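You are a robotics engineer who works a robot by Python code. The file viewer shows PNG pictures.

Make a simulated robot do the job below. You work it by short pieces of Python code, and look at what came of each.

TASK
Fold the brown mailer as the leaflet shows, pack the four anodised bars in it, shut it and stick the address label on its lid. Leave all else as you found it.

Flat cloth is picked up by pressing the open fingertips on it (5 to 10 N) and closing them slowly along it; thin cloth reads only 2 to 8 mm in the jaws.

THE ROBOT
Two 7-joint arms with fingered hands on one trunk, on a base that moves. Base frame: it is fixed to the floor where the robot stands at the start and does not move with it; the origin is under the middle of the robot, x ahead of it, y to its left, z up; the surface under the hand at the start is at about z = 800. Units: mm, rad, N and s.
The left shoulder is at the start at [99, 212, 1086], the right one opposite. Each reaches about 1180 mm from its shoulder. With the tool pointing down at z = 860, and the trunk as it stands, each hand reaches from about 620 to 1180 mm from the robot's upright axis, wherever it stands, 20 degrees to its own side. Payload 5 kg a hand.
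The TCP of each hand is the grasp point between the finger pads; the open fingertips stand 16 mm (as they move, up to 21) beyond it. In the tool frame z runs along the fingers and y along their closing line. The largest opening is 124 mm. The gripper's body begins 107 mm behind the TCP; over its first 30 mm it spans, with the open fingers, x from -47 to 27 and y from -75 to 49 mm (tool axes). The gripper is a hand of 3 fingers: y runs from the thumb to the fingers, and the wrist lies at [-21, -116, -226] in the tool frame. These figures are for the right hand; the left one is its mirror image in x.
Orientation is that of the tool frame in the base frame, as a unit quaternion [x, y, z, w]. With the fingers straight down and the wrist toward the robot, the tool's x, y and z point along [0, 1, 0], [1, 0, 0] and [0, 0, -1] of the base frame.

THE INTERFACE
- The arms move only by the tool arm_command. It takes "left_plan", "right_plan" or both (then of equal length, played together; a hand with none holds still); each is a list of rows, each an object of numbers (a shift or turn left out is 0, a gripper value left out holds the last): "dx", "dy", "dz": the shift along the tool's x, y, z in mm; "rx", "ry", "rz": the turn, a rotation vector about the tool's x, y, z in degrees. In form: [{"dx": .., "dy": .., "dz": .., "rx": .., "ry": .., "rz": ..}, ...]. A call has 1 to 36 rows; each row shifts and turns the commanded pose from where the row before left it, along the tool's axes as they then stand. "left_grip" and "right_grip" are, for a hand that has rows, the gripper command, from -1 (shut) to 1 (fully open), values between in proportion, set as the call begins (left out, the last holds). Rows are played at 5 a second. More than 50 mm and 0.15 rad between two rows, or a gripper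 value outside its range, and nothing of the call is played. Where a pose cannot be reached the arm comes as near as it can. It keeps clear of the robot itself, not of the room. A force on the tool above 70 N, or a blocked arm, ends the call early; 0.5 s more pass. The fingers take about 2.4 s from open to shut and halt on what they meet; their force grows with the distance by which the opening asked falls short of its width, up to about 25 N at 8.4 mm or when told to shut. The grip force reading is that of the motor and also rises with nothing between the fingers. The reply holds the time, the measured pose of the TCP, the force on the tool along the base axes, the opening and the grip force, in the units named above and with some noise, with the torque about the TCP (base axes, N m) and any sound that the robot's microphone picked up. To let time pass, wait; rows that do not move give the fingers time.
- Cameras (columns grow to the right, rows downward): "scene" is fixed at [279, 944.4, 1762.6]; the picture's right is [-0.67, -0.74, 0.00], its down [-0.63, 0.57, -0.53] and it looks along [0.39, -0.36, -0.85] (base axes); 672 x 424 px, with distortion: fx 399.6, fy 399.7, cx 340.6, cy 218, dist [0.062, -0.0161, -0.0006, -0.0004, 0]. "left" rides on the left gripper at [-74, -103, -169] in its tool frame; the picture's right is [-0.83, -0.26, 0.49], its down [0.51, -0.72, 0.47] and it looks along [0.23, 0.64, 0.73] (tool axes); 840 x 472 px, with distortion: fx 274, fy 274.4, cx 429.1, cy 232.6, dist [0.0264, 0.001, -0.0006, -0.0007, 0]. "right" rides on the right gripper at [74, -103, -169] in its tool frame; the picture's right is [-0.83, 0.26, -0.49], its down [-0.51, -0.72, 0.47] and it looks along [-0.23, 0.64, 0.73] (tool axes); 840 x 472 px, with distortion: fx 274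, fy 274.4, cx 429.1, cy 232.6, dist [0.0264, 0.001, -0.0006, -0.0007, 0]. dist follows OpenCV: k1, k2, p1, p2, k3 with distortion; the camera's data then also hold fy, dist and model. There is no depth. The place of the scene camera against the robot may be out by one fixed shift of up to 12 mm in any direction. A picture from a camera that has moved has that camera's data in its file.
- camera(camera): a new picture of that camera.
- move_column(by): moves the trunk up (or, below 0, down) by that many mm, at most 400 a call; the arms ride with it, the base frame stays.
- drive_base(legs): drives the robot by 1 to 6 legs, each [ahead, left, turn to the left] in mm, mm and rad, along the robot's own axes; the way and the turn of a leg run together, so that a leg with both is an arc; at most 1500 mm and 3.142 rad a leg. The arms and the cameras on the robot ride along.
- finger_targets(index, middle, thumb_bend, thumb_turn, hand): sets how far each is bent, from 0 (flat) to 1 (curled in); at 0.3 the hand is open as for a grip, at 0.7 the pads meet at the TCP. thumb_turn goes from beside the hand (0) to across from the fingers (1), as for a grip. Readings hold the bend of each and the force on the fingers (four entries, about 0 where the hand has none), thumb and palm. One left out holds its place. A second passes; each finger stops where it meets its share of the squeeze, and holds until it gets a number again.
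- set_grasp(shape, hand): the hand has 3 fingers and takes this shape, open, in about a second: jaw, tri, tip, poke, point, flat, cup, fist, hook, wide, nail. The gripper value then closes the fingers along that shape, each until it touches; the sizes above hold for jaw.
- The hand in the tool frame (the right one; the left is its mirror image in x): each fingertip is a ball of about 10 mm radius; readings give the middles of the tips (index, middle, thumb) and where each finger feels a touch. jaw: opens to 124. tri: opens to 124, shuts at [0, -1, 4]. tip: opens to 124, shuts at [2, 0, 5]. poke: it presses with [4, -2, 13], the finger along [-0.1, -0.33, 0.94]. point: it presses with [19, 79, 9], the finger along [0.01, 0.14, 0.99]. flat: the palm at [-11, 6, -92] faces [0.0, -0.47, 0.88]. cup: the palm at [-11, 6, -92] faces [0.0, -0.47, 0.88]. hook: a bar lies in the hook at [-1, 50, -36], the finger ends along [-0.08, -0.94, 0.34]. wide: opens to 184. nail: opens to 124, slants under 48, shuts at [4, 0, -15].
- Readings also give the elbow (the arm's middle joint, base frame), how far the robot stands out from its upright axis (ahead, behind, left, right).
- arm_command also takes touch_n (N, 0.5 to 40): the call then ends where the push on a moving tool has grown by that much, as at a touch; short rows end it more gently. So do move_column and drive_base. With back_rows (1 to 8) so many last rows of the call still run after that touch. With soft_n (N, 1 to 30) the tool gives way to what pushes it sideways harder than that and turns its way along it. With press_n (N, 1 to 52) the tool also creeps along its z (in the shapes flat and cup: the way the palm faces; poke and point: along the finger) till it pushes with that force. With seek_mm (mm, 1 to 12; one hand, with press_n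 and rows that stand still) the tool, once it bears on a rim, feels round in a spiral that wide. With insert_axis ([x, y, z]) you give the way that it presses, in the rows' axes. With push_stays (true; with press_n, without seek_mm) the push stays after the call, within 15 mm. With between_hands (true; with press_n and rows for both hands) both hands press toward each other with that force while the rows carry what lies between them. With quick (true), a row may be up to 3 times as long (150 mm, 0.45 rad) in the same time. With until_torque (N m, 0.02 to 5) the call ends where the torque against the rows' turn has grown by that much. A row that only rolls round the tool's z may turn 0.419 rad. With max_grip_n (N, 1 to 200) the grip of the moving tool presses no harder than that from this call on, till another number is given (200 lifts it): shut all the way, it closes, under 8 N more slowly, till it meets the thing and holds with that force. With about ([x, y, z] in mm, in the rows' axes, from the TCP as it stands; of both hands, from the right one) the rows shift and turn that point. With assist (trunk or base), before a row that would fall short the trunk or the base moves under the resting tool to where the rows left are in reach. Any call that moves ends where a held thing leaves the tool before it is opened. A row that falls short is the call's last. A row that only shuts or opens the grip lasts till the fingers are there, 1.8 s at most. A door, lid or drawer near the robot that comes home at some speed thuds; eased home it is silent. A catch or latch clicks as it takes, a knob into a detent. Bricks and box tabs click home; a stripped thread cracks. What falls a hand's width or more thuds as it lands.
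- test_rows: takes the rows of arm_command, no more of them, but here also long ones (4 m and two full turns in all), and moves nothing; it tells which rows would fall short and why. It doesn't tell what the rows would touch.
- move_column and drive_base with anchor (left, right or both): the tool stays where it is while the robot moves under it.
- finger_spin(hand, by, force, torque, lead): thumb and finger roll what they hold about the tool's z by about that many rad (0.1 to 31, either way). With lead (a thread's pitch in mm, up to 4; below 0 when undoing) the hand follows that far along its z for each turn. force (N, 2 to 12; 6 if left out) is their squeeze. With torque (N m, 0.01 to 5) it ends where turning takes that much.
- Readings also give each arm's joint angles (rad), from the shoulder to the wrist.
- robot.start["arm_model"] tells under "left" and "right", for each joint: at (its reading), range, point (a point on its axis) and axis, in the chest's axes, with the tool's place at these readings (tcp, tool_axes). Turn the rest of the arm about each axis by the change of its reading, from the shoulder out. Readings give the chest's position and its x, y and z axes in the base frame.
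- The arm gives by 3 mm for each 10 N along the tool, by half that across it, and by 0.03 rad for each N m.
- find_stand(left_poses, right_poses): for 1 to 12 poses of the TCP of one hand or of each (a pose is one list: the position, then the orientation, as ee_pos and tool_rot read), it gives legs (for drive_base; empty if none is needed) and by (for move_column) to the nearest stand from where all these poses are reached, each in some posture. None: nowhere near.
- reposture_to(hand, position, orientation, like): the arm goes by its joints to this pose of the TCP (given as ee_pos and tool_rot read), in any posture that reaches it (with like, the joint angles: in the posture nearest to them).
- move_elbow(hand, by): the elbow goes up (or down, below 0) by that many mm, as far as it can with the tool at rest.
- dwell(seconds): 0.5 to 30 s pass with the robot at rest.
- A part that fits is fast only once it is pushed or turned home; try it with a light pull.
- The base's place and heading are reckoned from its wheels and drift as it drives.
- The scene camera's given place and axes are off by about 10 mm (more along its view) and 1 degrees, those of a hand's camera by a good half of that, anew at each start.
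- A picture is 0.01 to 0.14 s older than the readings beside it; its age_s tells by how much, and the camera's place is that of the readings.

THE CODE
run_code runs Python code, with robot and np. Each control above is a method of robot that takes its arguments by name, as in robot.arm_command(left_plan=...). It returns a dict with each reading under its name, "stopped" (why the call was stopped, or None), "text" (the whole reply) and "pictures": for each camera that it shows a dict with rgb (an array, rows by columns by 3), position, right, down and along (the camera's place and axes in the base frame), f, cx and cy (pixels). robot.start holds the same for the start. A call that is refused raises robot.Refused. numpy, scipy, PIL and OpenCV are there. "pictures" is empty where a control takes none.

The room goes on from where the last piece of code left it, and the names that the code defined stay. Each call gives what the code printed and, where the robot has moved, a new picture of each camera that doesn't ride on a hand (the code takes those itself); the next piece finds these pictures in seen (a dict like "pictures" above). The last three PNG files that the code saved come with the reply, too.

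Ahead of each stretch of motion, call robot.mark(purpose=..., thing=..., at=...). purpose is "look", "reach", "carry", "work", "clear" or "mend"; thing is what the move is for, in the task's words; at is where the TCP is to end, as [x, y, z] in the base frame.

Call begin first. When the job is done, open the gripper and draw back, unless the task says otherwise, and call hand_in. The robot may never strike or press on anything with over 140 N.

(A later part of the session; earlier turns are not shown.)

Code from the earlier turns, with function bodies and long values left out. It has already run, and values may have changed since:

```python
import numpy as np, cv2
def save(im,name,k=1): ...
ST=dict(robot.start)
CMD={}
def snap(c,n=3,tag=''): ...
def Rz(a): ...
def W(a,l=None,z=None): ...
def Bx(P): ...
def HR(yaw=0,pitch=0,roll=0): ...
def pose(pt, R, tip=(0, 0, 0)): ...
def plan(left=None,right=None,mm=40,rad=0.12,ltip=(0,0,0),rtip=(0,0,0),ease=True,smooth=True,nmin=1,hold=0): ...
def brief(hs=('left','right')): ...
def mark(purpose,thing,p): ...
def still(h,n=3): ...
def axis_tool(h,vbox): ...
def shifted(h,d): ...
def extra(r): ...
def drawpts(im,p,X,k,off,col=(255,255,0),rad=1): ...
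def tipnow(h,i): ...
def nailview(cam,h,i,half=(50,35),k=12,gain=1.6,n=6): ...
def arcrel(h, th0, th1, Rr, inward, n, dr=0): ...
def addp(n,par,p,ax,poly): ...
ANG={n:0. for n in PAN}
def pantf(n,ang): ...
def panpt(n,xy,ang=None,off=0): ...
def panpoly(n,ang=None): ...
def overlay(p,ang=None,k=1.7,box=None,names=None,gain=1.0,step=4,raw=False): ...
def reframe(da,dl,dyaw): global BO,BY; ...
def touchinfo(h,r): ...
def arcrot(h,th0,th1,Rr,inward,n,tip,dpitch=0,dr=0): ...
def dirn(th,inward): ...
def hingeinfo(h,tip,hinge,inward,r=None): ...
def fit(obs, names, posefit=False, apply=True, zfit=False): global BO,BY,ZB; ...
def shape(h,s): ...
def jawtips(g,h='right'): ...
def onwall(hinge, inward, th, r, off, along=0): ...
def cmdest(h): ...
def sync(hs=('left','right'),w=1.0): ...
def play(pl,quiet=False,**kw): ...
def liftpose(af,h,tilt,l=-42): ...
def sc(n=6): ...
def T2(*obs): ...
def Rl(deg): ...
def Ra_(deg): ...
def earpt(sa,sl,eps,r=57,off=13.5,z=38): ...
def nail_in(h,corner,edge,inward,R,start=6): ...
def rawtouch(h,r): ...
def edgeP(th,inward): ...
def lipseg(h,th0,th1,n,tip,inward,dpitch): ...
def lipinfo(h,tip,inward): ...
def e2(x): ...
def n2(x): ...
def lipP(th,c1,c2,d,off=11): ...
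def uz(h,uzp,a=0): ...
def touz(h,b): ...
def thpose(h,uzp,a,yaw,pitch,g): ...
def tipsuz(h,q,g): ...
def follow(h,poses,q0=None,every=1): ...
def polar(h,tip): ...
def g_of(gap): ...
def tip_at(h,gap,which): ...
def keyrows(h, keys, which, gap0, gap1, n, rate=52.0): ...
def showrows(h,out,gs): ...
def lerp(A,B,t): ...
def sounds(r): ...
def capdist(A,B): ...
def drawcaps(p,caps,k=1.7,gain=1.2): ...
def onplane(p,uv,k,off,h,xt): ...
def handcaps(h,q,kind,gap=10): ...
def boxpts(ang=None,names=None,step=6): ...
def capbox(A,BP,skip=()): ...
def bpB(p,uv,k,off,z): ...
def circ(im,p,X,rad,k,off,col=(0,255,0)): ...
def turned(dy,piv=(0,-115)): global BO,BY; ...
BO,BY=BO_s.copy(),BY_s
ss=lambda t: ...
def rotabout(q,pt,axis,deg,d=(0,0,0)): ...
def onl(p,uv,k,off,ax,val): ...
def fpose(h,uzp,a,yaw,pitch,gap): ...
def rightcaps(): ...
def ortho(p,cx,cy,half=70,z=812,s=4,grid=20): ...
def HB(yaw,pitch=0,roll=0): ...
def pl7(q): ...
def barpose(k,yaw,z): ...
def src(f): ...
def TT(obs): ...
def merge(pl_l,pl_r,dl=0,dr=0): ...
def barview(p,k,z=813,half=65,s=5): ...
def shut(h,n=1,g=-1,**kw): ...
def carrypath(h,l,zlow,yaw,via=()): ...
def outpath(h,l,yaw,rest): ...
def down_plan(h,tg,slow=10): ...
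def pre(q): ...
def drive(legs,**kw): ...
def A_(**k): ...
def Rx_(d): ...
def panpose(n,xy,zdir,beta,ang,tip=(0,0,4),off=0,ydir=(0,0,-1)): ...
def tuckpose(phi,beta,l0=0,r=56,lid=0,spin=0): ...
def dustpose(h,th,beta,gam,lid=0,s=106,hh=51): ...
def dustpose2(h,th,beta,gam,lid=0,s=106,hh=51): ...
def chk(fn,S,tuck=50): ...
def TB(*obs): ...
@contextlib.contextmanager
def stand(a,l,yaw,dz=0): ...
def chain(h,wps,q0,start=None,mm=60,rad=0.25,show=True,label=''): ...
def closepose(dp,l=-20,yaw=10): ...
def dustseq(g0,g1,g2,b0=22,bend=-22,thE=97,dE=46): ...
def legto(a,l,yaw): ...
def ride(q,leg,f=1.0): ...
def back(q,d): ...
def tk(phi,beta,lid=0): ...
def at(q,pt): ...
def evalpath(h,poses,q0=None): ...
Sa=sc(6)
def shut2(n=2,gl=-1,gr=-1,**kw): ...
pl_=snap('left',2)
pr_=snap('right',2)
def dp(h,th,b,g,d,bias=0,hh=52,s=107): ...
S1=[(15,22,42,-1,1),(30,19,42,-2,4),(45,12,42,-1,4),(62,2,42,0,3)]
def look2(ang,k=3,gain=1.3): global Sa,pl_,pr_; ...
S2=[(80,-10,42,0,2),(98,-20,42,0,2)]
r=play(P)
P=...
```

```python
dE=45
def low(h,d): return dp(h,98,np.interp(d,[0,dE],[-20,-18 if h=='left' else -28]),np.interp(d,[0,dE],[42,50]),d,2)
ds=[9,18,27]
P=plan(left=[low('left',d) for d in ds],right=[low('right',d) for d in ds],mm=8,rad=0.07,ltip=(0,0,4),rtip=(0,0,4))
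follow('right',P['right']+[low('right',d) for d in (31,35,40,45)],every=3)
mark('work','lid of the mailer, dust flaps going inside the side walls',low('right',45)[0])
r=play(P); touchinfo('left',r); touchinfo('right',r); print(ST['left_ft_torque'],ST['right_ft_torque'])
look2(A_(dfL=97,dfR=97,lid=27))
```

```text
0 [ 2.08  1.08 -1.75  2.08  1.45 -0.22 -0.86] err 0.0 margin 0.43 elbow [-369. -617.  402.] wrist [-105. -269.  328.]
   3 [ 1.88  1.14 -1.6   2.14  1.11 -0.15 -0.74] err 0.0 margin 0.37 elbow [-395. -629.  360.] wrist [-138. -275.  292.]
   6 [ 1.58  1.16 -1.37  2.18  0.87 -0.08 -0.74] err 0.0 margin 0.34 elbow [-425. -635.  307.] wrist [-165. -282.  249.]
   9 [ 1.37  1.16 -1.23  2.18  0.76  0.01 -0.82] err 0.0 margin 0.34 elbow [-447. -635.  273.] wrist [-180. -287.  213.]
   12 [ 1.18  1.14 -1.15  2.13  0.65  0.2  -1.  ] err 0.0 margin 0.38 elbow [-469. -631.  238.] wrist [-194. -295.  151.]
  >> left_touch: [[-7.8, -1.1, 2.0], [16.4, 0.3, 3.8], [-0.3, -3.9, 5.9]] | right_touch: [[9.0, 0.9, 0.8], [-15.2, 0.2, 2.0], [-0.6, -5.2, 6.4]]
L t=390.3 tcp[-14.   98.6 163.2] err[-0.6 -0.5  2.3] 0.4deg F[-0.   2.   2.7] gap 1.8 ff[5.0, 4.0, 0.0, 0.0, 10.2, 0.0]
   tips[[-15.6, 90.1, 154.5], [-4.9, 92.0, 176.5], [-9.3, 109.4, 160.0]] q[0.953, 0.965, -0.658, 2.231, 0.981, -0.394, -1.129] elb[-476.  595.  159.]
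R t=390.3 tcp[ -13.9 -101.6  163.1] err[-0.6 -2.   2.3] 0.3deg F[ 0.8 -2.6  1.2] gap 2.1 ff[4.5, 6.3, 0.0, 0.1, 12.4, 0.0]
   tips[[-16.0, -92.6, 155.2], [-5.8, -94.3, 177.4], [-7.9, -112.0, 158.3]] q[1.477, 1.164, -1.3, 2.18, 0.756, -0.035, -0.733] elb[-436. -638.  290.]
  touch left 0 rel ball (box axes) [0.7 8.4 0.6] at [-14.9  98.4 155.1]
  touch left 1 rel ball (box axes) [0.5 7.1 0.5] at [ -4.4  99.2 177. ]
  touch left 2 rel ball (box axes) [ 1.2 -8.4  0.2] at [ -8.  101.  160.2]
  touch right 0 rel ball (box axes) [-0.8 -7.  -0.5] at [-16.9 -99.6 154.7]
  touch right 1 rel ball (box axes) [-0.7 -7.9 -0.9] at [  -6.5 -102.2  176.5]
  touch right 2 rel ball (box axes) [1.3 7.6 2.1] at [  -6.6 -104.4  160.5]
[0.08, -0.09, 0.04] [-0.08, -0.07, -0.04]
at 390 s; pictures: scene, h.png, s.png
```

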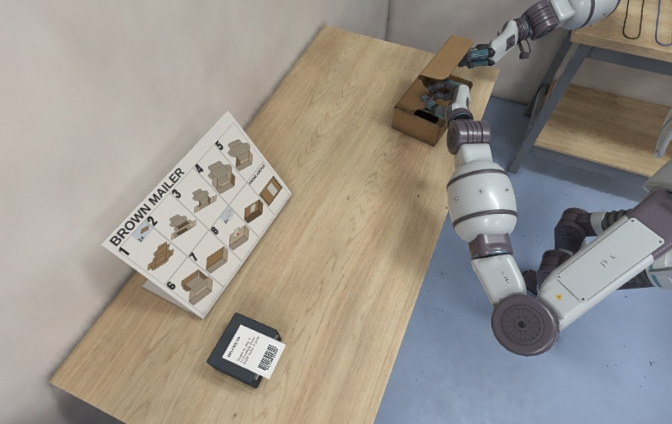

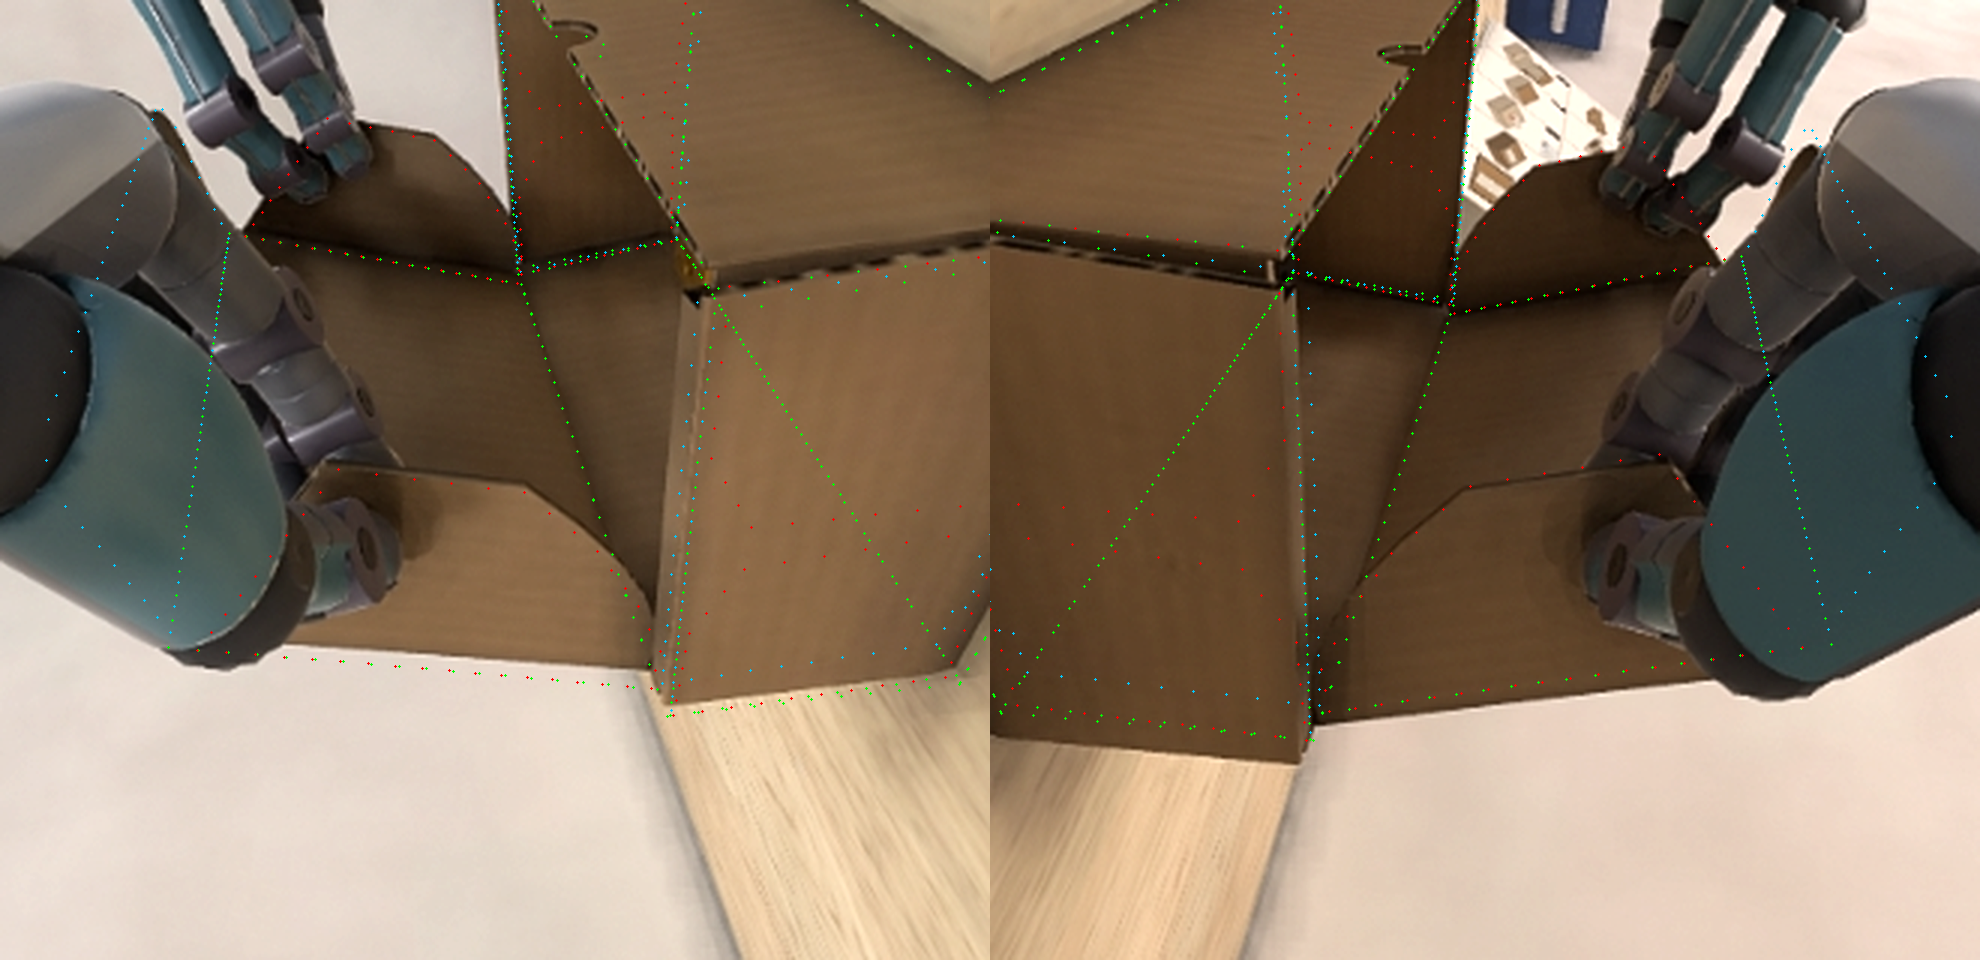

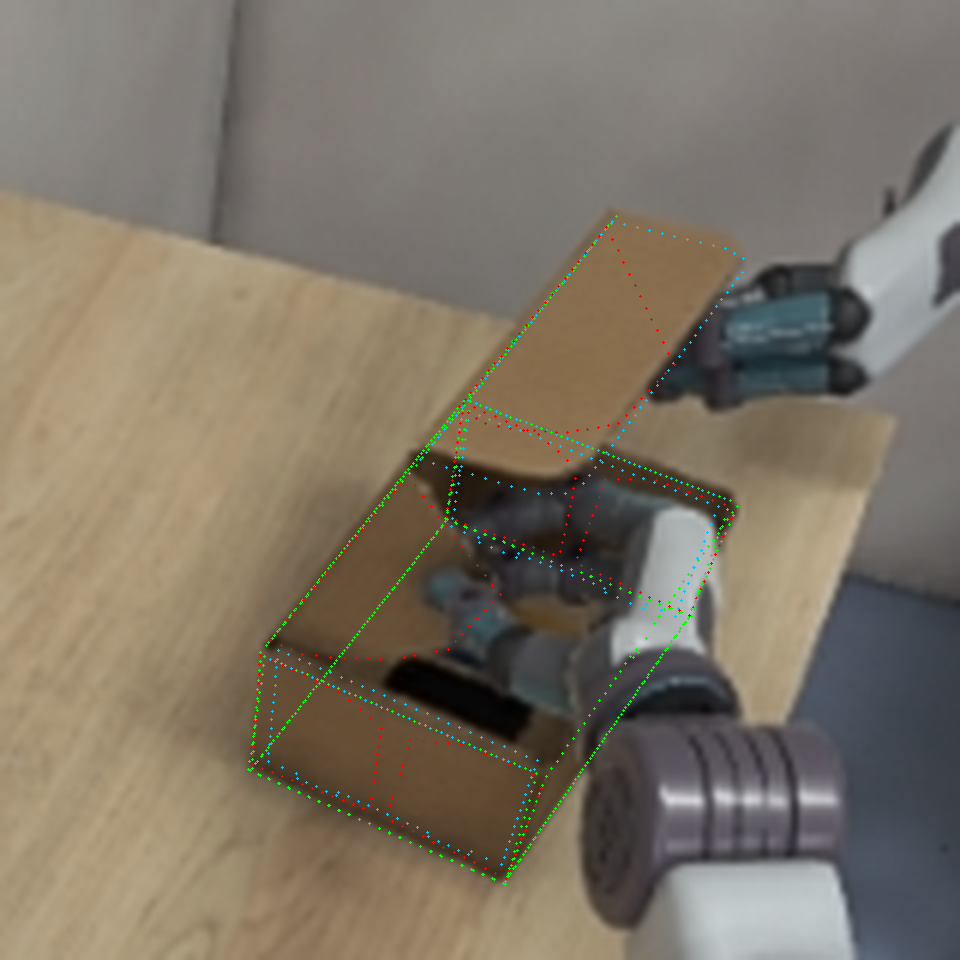

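```python
reframe(0,-2.5,0); dE=49
ds=[34,41,49]
P=plan(left=[low('left',d) for d in ds],right=[low('right',d) for d in ds],mm=8,rad=0.07,ltip=(0,0,4),rtip=(0,0,4))
r=play(P); touchinfo('left',r); touchinfo('right',r); print(ST['left_ft_torque'],ST['right_ft_torque'])
look2(A_(dfL=97,dfR=97,lid=47))
```

```text
>> left_touch: [[-7.9, -0.3, 2.2], [15.8, 0.0, 3.8], [-1.2, -3.9, 5.6]] | right_touch: [[8.2, 1.2, -2.0], [-15.1, 0.1, 1.6], [0.4, -5.8, 6.7]]
L t=392.2 tcp[-36.3 100.3 120.5] err[-0.5  1.1  0.4] 0.2deg F[-2.6  1.8  3.4] gap 1.9 ff[5.4, 3.8, 0.0, 0.0, 10.3, 0.0]
   tips[[-35.0, 91.7, 111.8], [-31.9, 93.7, 136.0], [-31.0, 111.1, 118.9]] q[0.723, 0.927, -0.646, 2.197, 0.703, -0.058, -1.307] elb[-533.  584.  114.]
R t=392.2 tcp[ -35.6 -101.1  119.4] err[ 0.  -1.2 -0.6] 0.3deg F[ 0.3 -1.3  0.8] gap 0.4 ff[4.5, 6.6, 0.1, 0.0, 12.3, 0.0]
   tips[[-35.4, -92.5, 112.0], [-32.4, -94.3, 134.4], [-28.6, -111.2, 117.7]] q[1.072, 1.115, -1.052, 2.112, 0.538, 0.234, -0.995] elb[-485. -624.  216.]
  touch left 0 rel ball (box axes) [0.4 7.5 0.8] at [-34.6  99.2 112.5]
  touch left 1 rel ball (box axes) [0.2 7.4 0. ] at [-31.7 101.1 136. ]
  touch left 2 rel ball (box axes) [ 0.9 -8.4 -0.3] at [-30.1 102.7 118.6]
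  touch right 0 rel ball (box axes) [-3.  -7.4 -0.6] at [-38.5 -99.9 111.4]
  touch right 1 rel ball (box axes) [-0.9 -7.6 -0. ] at [ -33.2 -101.9  134.4]
  touch right 2 rel ball (box axes) [1.3 7.4 0.5] at [ -27.3 -103.8  118.2]
[0.04, -0.07, 0.04] [-0.05, -0.1, -0.14]
at 392 s; pictures: scene, h.png, s.png
```

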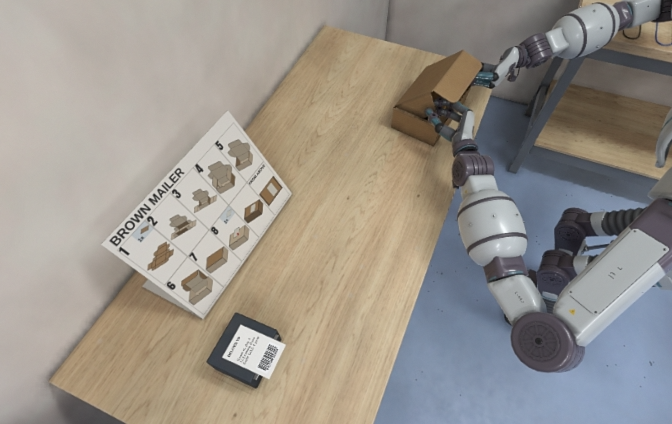

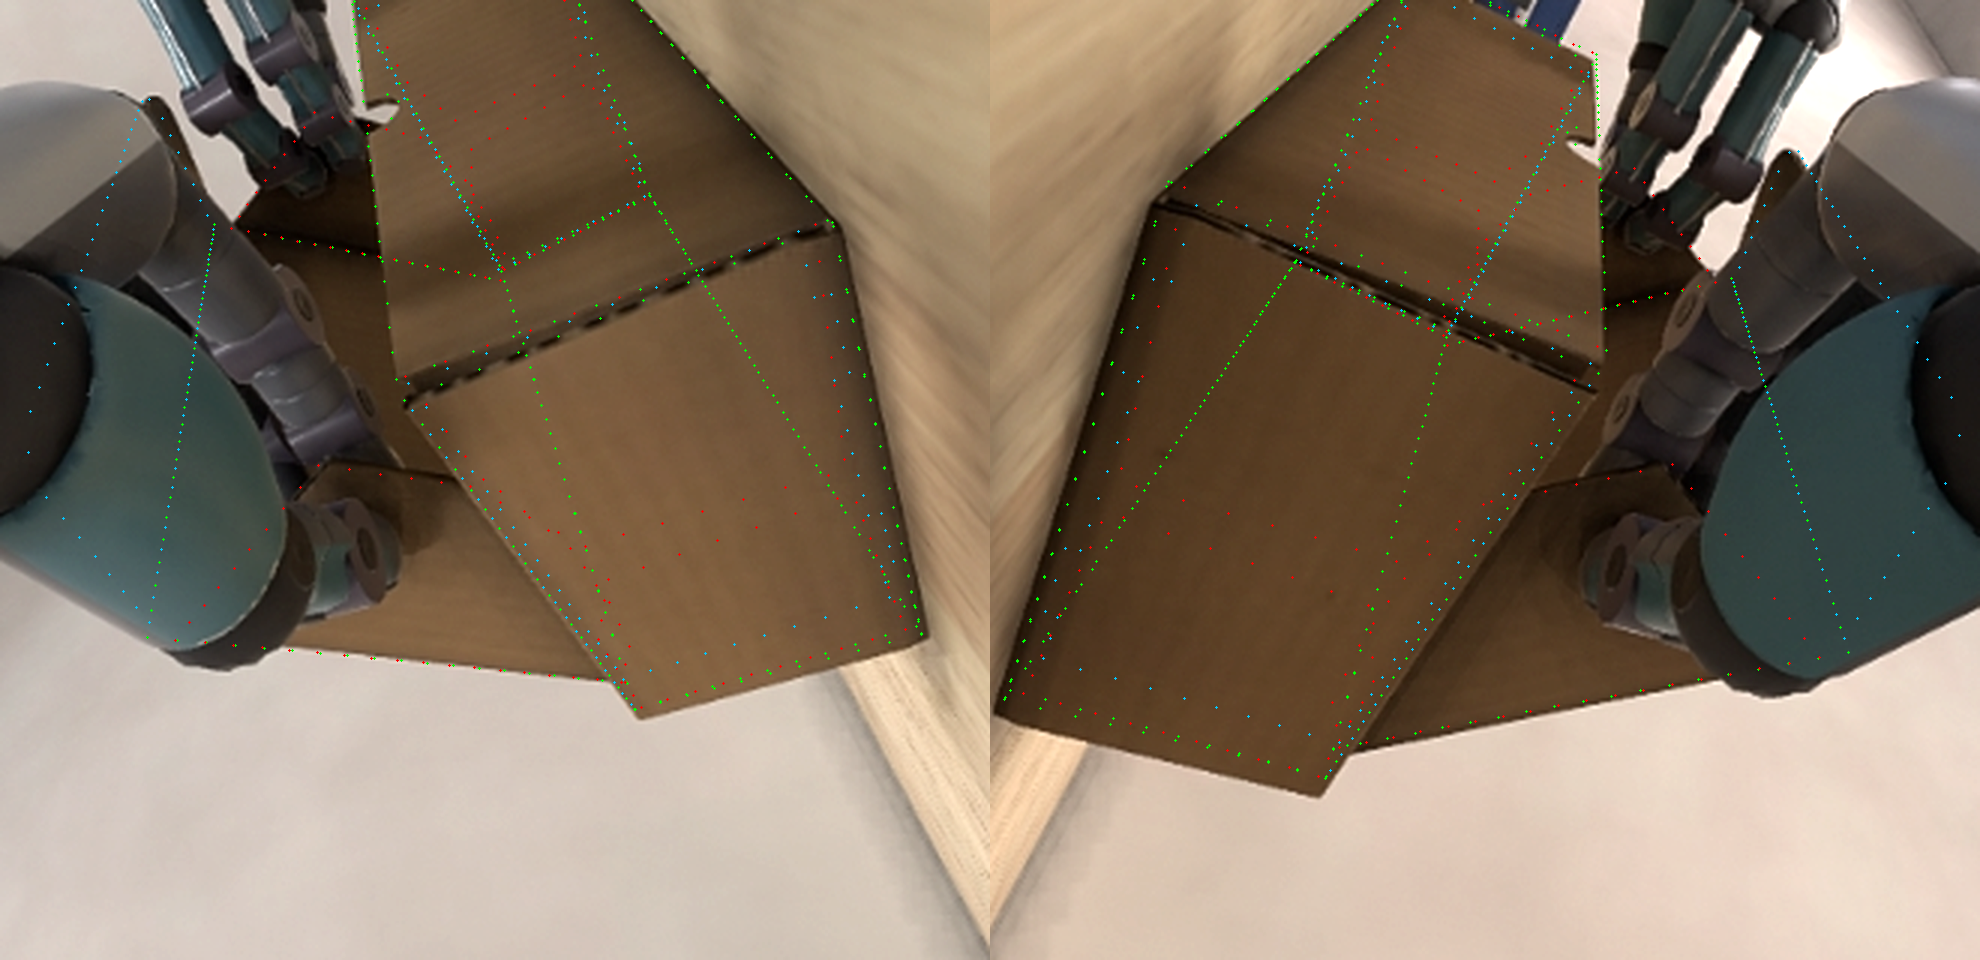

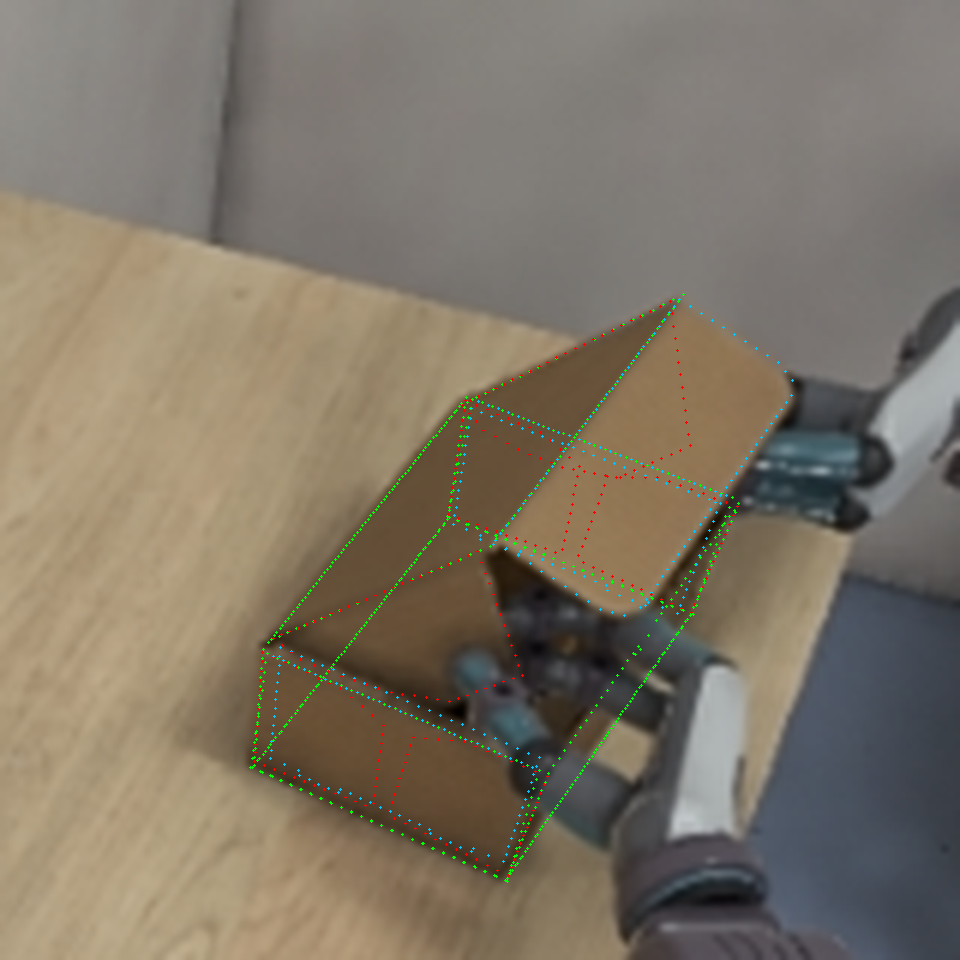

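```python
ANG.update(lid=47.5,dfL=96,dfR=96,tuck=60); reframe(0,-1,0)
def lidpt(s,hh,l,lid): return panpt('lid',(158+s,l),A_(lid=lid),off=hh)
def tuckpt(r_,off,l,lid,phi): return panpt('tuck',(308+r_,l),A_(lid=lid,tuck=phi),off=off)
def jawpose(F,T):
    # F: middle between the two finger balls, T: thumb ball (box frame); y from thumb to fingers, x along l
    y=(F-T); d=np.linalg.norm(y); y/=d; x=np.array([0,1.,0]); z=np.cross(x,y)
    return pose((F+T)/2,Rz(BY)@np.stack([x,y,z],1),(0,0,4.5)),d-20.6
CL=-12; SF=105; RB=9.8
def closing(lid,phi,r_=46,up=0,tup=0,sf=SF): return jawpose(lidpt(sf,-RB-up,CL,lid),tuckpt(r_,-RB-tup,CL,lid,phi))
for a in [(47.5,60),(47.5,80),(47.5,103),(60,103),(70,103)]:
    q,g=closing(*a); print(a,Bx(q[0]).round(),round(g,1),'pitch',np.degrees(np.arcsin(q[1][2,1])).round(),'thumb',tuckpt(46,-RB,CL,*a).round(),'tip',tuckpt(74,0,0,*a).round(1))
land,gland=closing(47.5,60,tup=6); hov=back(land,30); print(gland)
c0=CMD['right']
Rw=[at(c0,(-88,-106,122)),at(lerp(c0,hov,0.12),(-100,-170,135)),at(lerp(c0,hov,0.45),(-70,-185,215)),at(lerp(c0,hov,0.8),(-35,-90,240)),hov]
pr=plan(right=Rw,mm=30,rad=0.13); w,e,dq,Q=evalpath('right',pr['right']); BPc=boxpts(A_(dfR=89))
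for q,(qq,el) in zip(pr['right'],Q): print(Bx(q[0]).round(),capbox(handcaps('right',q,'jaw',24),BPc),capbox(handcaps('right',q,'jaw',76),BPc)[0],capdist(handcaps('left',CMD['left'],'jaw',2),handcaps('right',q,'jaw',50))[0],qq.round(2),el.round())
```

```text
(47.5, 60) [-27. -12. 180.] 68.0 pitch -15.0 thumb [-71. -12. 188.] tip [-96.    0.  171.1]
(47.5, 80) [-26. -12. 173.] 61.7 pitch -5.0 thumb [-68. -12. 172.] tip [-85.4   0.  147.8]
(47.5, 103) [-22. -12. 165.] 51.4 pitch 7.0 thumb [-57. -12. 156.] tip [-64.1   0.  127.3]
(60, 103) [-37. -12. 141.] 51.4 pitch 19.0 thumb [-70. -12. 125.] tip [-70.3   0.   94.8]
(70, 103) [-46. -12. 119.] 51.4 pitch 29.0 thumb [-75. -12.  98.] tip [-70.2   0.   68.4]
71.12860310848262
[-49. -99. 120.] (-2.8, (13, 'dfR')) 14.7 98.4 [ 1.03  1.13 -1.03  2.14  0.55  0.23 -1.02] [-493. -626.  216.]
[ -72. -100.  121.] (1.0, (13, 'dfR')) 16.4 100.6 [ 0.95  1.15 -0.97  2.19  0.57  0.22 -1.06] [-511. -631.  216.]
[ -90. -116.  123.] (17.2, (11, 'tuck')) 14.4 118.7 [ 0.82  1.18 -0.85  2.24  0.64  0.2  -1.11] [-539. -639.  219.]
[ -96. -144.  127.] (23.3, (11, 'tuck')) 11.3 146.1 [ 0.65  1.2  -0.66  2.28  0.75  0.15 -1.14] [-571. -645.  222.]
[-100. -169.  134.] (36.9, (10, 'tuck')) 18.2 167.6 [ 0.44  1.17 -0.41  2.32  0.81  0.05 -1.12] [-606. -642.  208.]
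[ -98. -172.  142.] (35.5, (10, 'tuck')) 15.5 168.6 [ 0.35  1.03 -0.24  2.37  0.79 -0.15 -1.04] [-630. -614.  156.]
[ -94. -175.  155.] (35.1, (7, 'tuck')) 12.2 170.6 [ 0.36  0.91 -0.14  2.42  0.73 -0.37 -0.93] [-636. -581.  109.]
[ -88. -178.  170.] (32.3, (7, 'tuck')) 13.0 174.9 [ 0.41  0.81 -0.1   2.46  0.67 -0.58 -0.8 ] [-623. -551.   75.]
[ -82. -181.  185.] (36.8, (7, 'tuck')) 22.9 181.6 [ 0.5   0.74 -0.09  2.49  0.62 -0.78 -0.67] [-596. -526.   52.]
[ -76. -183.  200.] (46.0, (7, 'tuck')) 32.7 189.6 [ 0.59  0.68 -0.1   2.51  0.58 -0.98 -0.55] [-560. -506.   40.]
[ -72. -185.  211.] (54.0, (8, 'tuck')) 40.6 197.3 [ 0.69  0.64 -0.12  2.51  0.54 -1.16 -0.44] [-521. -489.   35.]
[ -69. -185.  217.] (57.6, (8, 'tuck')) 42.8 202.7 [ 0.78  0.6  -0.15  2.5   0.51 -1.33 -0.33] [-485. -471.   35.]
[ -65. -179.  223.] (54.6, (8, 'lid')) 41.5 203.1 [ 0.88  0.55 -0.19  2.48  0.48 -1.49 -0.24] [-445. -449.   37.]
[ -60. -167.  228.] (46.9, (8, 'lid')) 38.5 199.4 [ 0.97  0.48 -0.25  2.45  0.44 -1.65 -0.15] [-404. -422.   43.]
[ -54. -151.  233.] (38.5, (8, 'lid')) 37.0 193.1 [ 1.06  0.42 -0.29  2.41  0.4  -1.79 -0.06] [-367. -392.   51.]
[ -47. -133.  236.] (33.5, (8, 'lid')) 39.1 183.7 [ 1.13  0.35 -0.33  2.35  0.36 -1.92  0.02] [-334. -361.   61.]
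[ -42. -114.  239.] (33.8, (8, 'tuck')) 42.2 173.3 [ 1.21  0.33 -0.39  2.28  0.37 -2.01  0.15] [-306. -348.   81.]
[-37. -96. 240.] (34.4, (8, 'lid')) 44.3 163.4 [ 1.36  0.44 -0.56  2.21  0.54 -2.01  0.44] [-276. -393.  139.]
[-32. -78. 239.] (33.3, (8, 'lid')) 44.4 153.2 [ 1.47  0.48 -0.68  2.14  0.67 -2.01  0.65] [-254. -407.  182.]
[-28. -59. 234.] (28.8, (8, 'lid')) 42.2 135.3 [ 1.55  0.48 -0.77  2.07  0.77 -2.01  0.8 ] [-238. -406.  209.]
[-23. -39. 225.] (22.6, (8, 'lid')) 36.7 114.7 [ 1.6   0.46 -0.83  1.99  0.85 -2.01  0.93] [-226. -397.  225.]
[-20. -22. 217.] (18.3, (8, 'tuck')) 30.8 97.7 [ 1.62  0.44 -0.86  1.93  0.91 -2.01  1.02] [-218. -386.  231.]
[-18. -12. 212.] (14.7, (11, 'lid')) 26.2 88.2 [ 1.63  0.42 -0.88  1.89  0.94 -2.01  1.07] [-214. -378.  233.]
at 392 s; pictures: none, as the robot has not moved
```

```python
def tipsof(h,gap=0):
    s=1 if h=='right' else -1; y=gap/2+10.3
    return np.array([[s*8.5,y,4.5],[-s*16,y,5],[0,-y,4.]])
def touchpose(h,R,X,n,gap=0,press=0):
    # place the hand so that its foremost fingertip ball touches the face (point X, outward normal n; box frame)
    nW=Rz(BY)@n; T=tipsof(h,gap); d=(T@R.T)@nW; i=int(np.argmin(d))
    rad=10+2.0*max(0,(-(nW@R[:,2])-0.75)/0.25)
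    return pose(X+n*(rad-press),R,T[i]),i
def lidface(s,l,lid):
    a=A_(lid=lid); X=panpt('lid',(158+s,l),a,off=-1.2); return X,(panpt('lid',(158+s,l),a,off=-2.2)-X)
def tuckface(r_,l,lid,phi):
    a=A_(lid=lid,tuck=phi); X=panpt('tuck',(308+r_,l),a,off=-1.2); return X,(panpt('tuck',(308+r_,l),a,off=-2.2)-X)
RP=HR(88,22)
def rlid(lid,press=0,s=70,l=-45): return touchpose('right',RP,*lidface(s,l,lid),0,press)
for d in (47.5,60,70,80,93): q,i=rlid(d); print(d,Bx(q[0]).round(),i,capbox(handcaps('right',q,'jaw',0),boxpts(A_(lid=d,tuck=60 if d<50 else 95)),skip=(8,11,13)))
hov=rlid(47.5,-22)[0]; c0=CMD['right']
Rw=[at(c0,(-85,-109,122)),at(lerp(c0,hov,0.1),(-90,-170,135)),at(lerp(c0,hov,0.5),(-35,-190,185)),at(lerp(c0,hov,0.9),(50,-125,192)),hov]
pr=plan(right=Rw,mm=32,rad=0.13); w,e,dq,Q=evalpath('right',pr['right']); BPc=boxpts(A_(dfR=89))
for q,(qq,el) in zip(pr['right'],Q): print(Bx(q[0]).round(),capbox(handcaps('right',q,'jaw',26),BPc),capdist(handcaps('left',CMD['left'],'jaw',2),handcaps('right',q,'jaw',26))[0],qq.round(2),el.round())
```

```text
47.5 [ 48. -57. 141.] 0 (14.0, (7, 'lid'))
60 [ 29. -37. 138.] 2 (19.1, (7, 'lid'))
70 [ 21. -37. 129.] 2 (23.2, (7, 'lid'))
80 [ 16. -37. 118.] 2 (26.6, (7, 'lid'))
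93 [ 11. -37. 103.] 2 (28.8, (10, 'lid'))
[-50. -99. 120.] (-1.7, (13, 'dfR')) 104.5 [ 1.03  1.13 -1.03  2.14  0.55  0.23 -1.02] [-494. -626.  216.]
[ -75. -102.  121.] (4.9, (13, 'dfR')) 112.8 [ 0.94  1.15 -0.97  2.19  0.57  0.22 -1.07] [-514. -633.  218.]
[ -88. -128.  125.] (17.7, (11, 'tuck')) 140.4 [ 0.95  1.24 -0.98  2.22  0.59  0.26 -1.02] [-529. -650.  251.]
[ -91. -159.  130.] (31.0, (10, 'tuck')) 171.5 [ 1.01  1.33 -1.03  2.22  0.57  0.3  -0.89] [-540. -664.  291.]
[ -86. -173.  140.] (36.2, (10, 'tuck')) 185.0 [ 1.18  1.38 -1.16  2.23  0.45  0.27 -0.6 ] [-537. -670.  322.]
[ -76. -177.  153.] (35.5, (10, 'tuck')) 189.7 [ 1.47  1.4  -1.38  2.22  0.22  0.23 -0.19] [-524. -672.  347.]
[ -63. -182.  166.] (39.7, (7, 'tuck')) 195.5 [ 1.8   1.39 -1.64  2.19 -0.06  0.24  0.28] [-509. -671.  373.]
[ -49. -186.  178.] (44.8, (7, 'tuck')) 202.6 [ 2.06  1.36 -1.84  2.15 -0.27  0.29  0.66] [-491. -668.  397.]
[ -36. -190.  185.] (49.2, (11, 'lid')) 209.5 [ 2.22  1.31 -1.96  2.09 -0.37  0.36  0.92] [-471. -661.  417.]
[ -19. -189.  187.] (46.0, (8, 'lid')) 212.9 [ 2.31  1.25 -2.03  2.01 -0.4   0.44  1.1 ] [-444. -651.  434.]
[   2. -179.  189.] (36.6, (7, 'lid')) 211.0 [ 2.35  1.16 -2.07  1.92 -0.38  0.51  1.23] [-408. -633.  452.]
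[  25. -163.  191.] (33.0, (8, 'lid')) 206.4 [ 2.38  1.06 -2.09  1.82 -0.34  0.59  1.34] [-369. -608.  468.]
[  42. -142.  192.] (35.0, (8, 'lid')) 199.7 [ 2.38  0.96 -2.1   1.72 -0.3   0.66  1.44] [-333. -580.  481.]
[  52. -118.  191.] (41.4, (8, 'lid')) 185.3 [ 2.38  0.87 -2.12  1.64 -0.26  0.72  1.53] [-302. -552.  490.]
[ 58. -90. 177.] (29.4, (13, 'dfR')) 162.2 [ 2.35  0.8  -2.12  1.59 -0.23  0.73  1.57] [-278. -528.  487.]
[ 62. -69. 164.] (22.4, (13, 'lid')) 143.3 [ 2.33  0.75 -2.11  1.56 -0.21  0.73  1.59] [-261. -510.  481.]
[ 63. -57. 156.] (19.3, (13, 'lid')) 133.1 [ 2.31  0.72 -2.11  1.54 -0.2   0.73  1.6 ] [-252. -500.  478.]
at 392 s; pictures: none, as the robot has not moved
```

```python
def rlid(lid,press=0,s=70,l=-55): return touchpose('right',RP,*lidface(s,l,lid),26,press)[0]
print([touchpose('right',RP,*lidface(70,-55,d),26)[1] for d in (47,60,93)])
mark('clear','right dust flap of the mailer',W(-90,-170,135))
r=play({'right':[shifted('right',(0,-2,0)),shifted('right',(0,-4,0)),shifted('right',(0,-5,0))]+[shifted('right',(0,-5,0))]},right_grip=g_of(26)); touchinfo('right',r); brief(['left'])
look2(A_(dfR=89))
```

```text
[2, 2, 2]
  >> left_touch: [[-8.0, -0.5, 2.8], [15.8, 0.2, 2.2], [-1.2, -4.1, 5.1]]
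R t=393.4 tcp[ -35.5 -103.6  118.8] err[ 0.2  0.7 -0.9] 0.2deg F[ 0.1 -0.4 -0.3] gap 25.2 ff[0.0, 0.0, 0.0, 0.0, 0.1, 0.0]
   tips[[-39.3, -81.4, 113.7], [-37.8, -82.6, 137.0], [-21.8, -127.9, 115.2]] q[1.08, 1.126, -1.065, 2.108, 0.534, 0.248, -0.981] elb[-484. -626.  220.]
  no touch right
L t=393.4 tcp[-36.3 101.3 120.1] err[-0.6  0.7  0. ] 0.2deg F[-1.1  0.9  2.3] gap 2.9 ff[4.6, 4.5, 0.1, 0.1, 10.1, 0.1]
   tips[[-34.1, 93.2, 111.8], [-32.8, 94.7, 136.7], [-30.4, 112.3, 117.3]] q[0.721, 0.925, -0.646, 2.197, 0.703, -0.059, -1.307] elb[-533.  585.  114.]
at 393 s; pictures: scene, h.png, s.png
```

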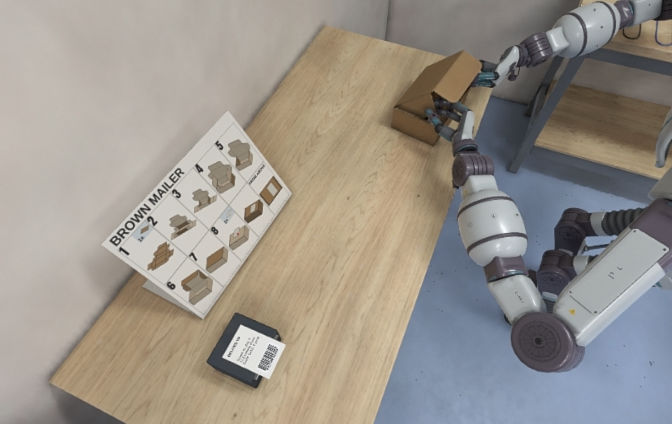

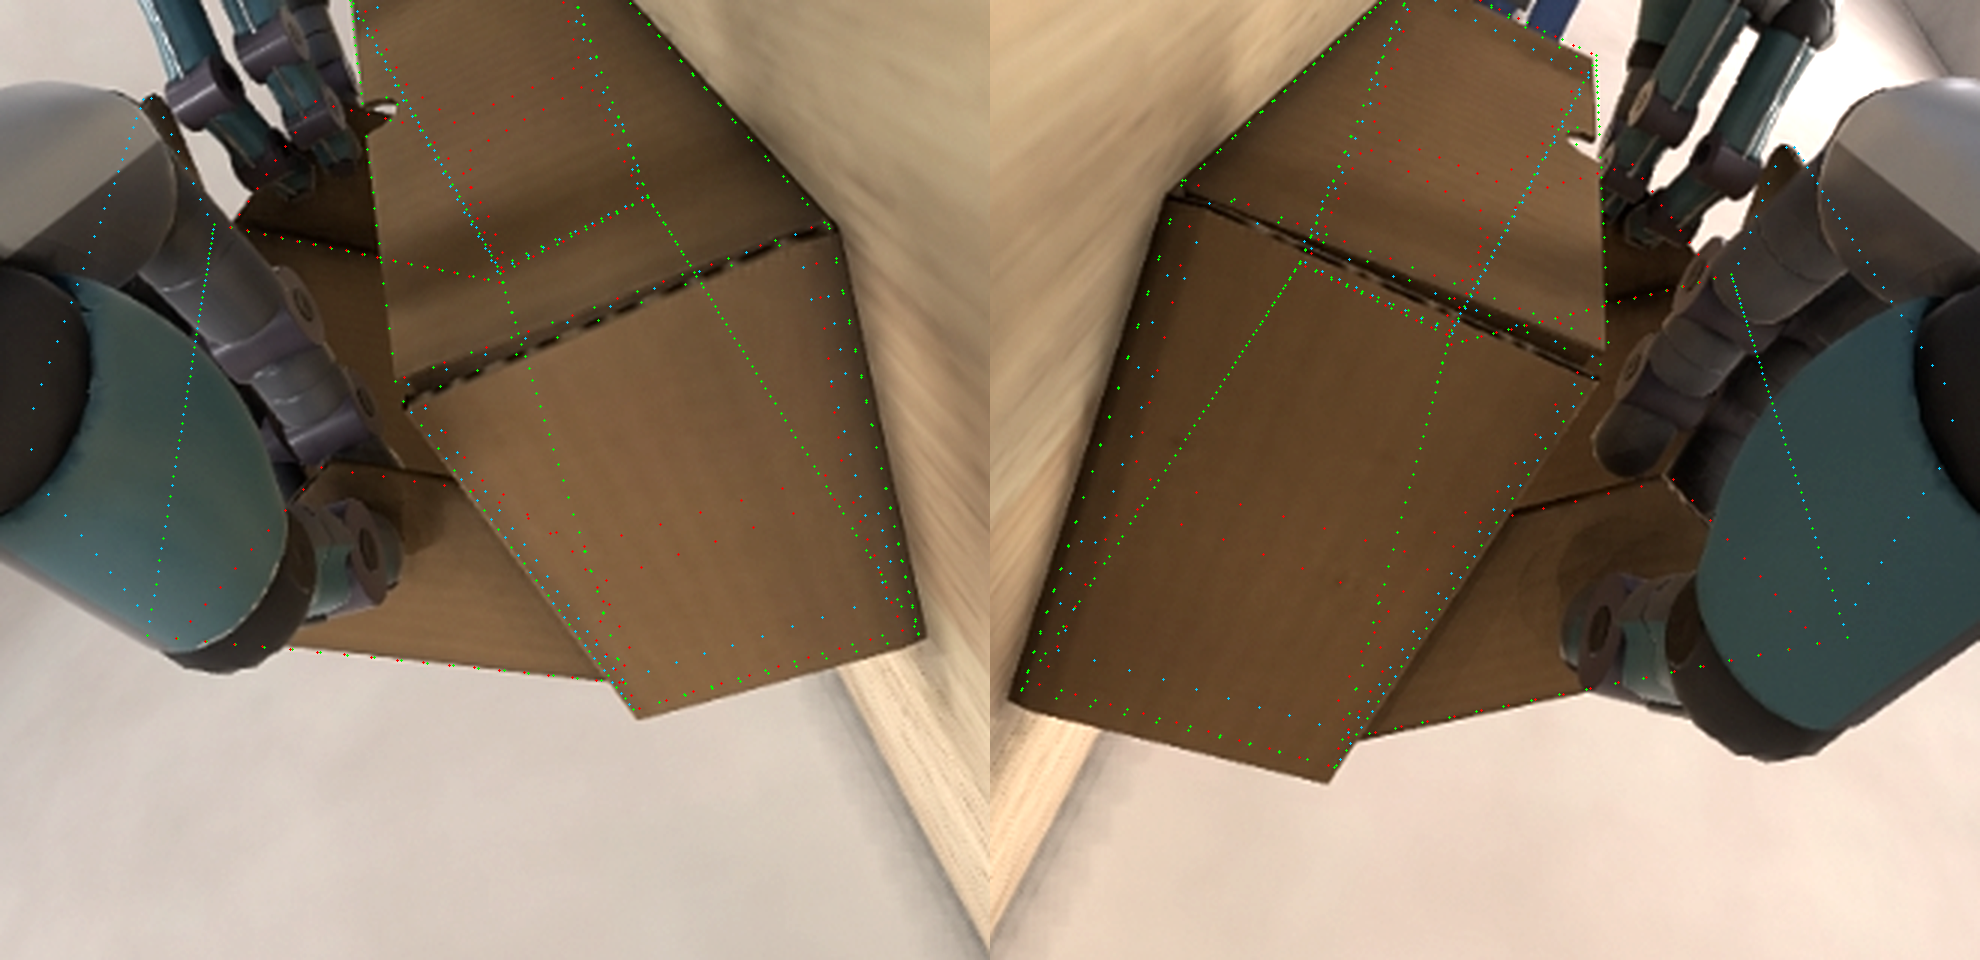

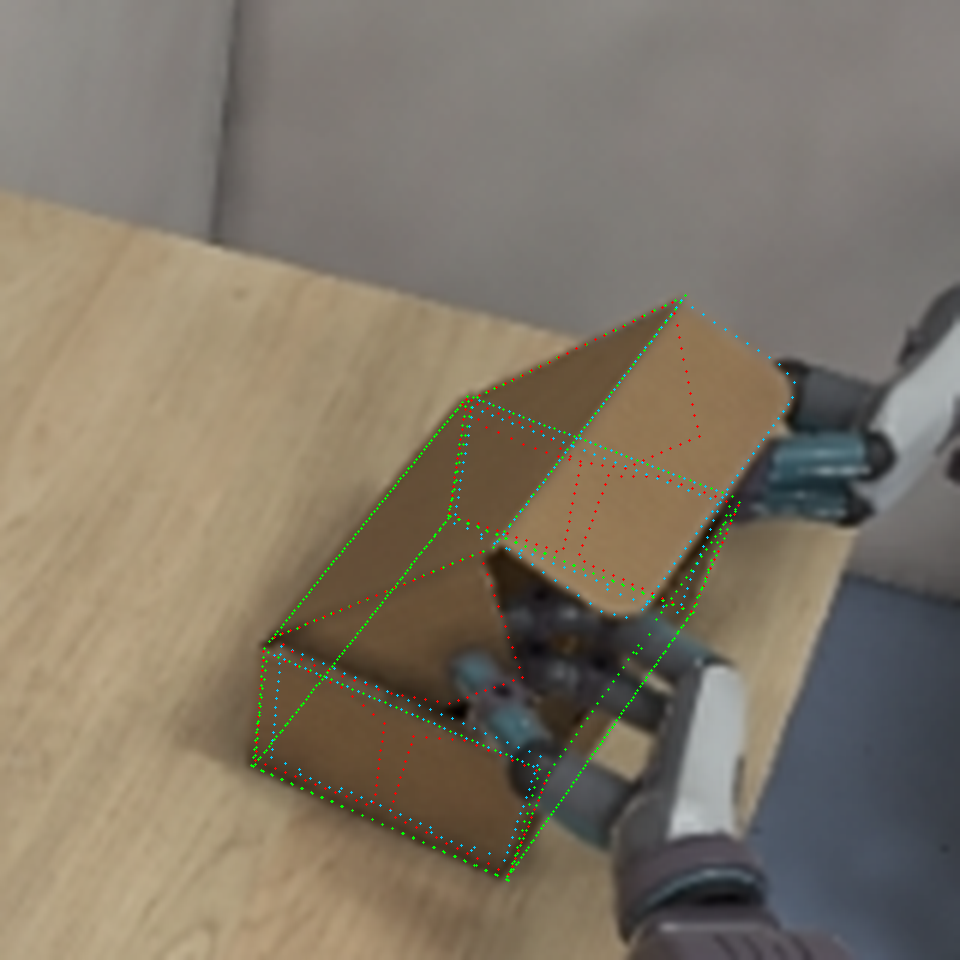

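```python
hov=rlid(47.5,-9); c0=CMD['right']
Rw=[at(c0,(-85,-110,122)),at(lerp(c0,hov,0.1),(-90,-170,135)),at(lerp(c0,hov,0.5),(-35,-190,185)),at(lerp(c0,hov,0.9),(50,-120,195)),rlid(47.5,-28),hov]
pr=plan(right=Rw,mm=32,rad=0.13); w,e,dq,Q=evalpath('right',pr['right'])
print(round(w,2),round(e,1),min(x[2] for _,x in Q).round(),[capbox(handcaps('right',q,'jaw',26),BPc)[0] for q in pr['right']])
mark('reach','lid of the mailer',rlid(47.5)[0])
r=play(pr)
if not r['stopped']:
    r=play(plan(right=[rlid(47.5,4)],mm=2.5,ease=False),touch_n=1.5); touchinfo('right',r); brief(['left'])
look2(A_(dfR=89))
```

```text
0.29 0.1 219.0 [1.9, 6.4, 17.7, 31.7, 36.2, 35.5, 39.8, 44.9, 49.3, 45.7, 36.3, 32.5, 36.2, 43.3, 39.0, 36.7, 23.7, 10.1]
  >> left_touch: [[-8.1, -1.1, 1.7], [15.8, 0.4, 1.7], [-1.4, -3.9, 4.9]]
R t=397.9 tcp[ 46.3 -35.4 159.2] err[-0.5 -0.5 -0. ] 0.1deg F[-0.6  0.1  0. ] gap 26.4 ff[0.1, 0.1, 0.0, 0.0, 0.0, 0.0]
   tips[[39.2, -11.5, 163.4], [62.7, -12.6, 163.2], [45.8, -56.7, 147.6]] q[2.189, 0.77, -1.894, 1.606, -0.473, 0.714, 1.819] elb[-258. -516.  434.]
  >> left_touch: [[-8.4, -1.1, 2.1], [16.4, -0.3, 2.0], [-0.6, -3.8, 4.9]] | right_touch: [-, -, [3.7, -28.2, 15.4]]
  STOPPED: stopped in row 6 (right hand): the force on the tool changed by as much as was asked; the commanded pose now lies on the row's line, as far along as t
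R t=399.6 tcp[ 41.4 -33.9 154.7] err[3.9 1.  4.6] 0.2deg F[-0.1  0.  -0.4] gap 26.4 ff[0.1, 0.0, 0.0, 0.1, 0.4, 0.1]
   tips[[34.4, -10.0, 158.8], [57.9, -11.1, 158.7], [40.9, -55.2, 143.1]] q[2.185, 0.775, -1.897, 1.623, -0.478, 0.703, 1.819] elb[-256. -517.  430.]
  touch right 2 rel ball (box axes) [ -3.8   1.1 -13.2] at [ 37.1 -54.1 129.8]
L t=399.6 tcp[-36.5 101.3 118.5] err[-0.8  0.8 -1.6] 0.2deg F[-0.8  2.1  0.4] gap 1.9 ff[4.7, 4.1, 0.1, 0.0, 9.9, 0.0]
   tips[[-34.3, 93.2, 110.2], [-33.0, 94.8, 135.1], [-30.6, 112.4, 115.6]] q[0.724, 0.927, -0.646, 2.201, 0.686, -0.063, -1.286] elb[-534.  586.  119.]
at 400 s; pictures: scene, h.png, s.png
```

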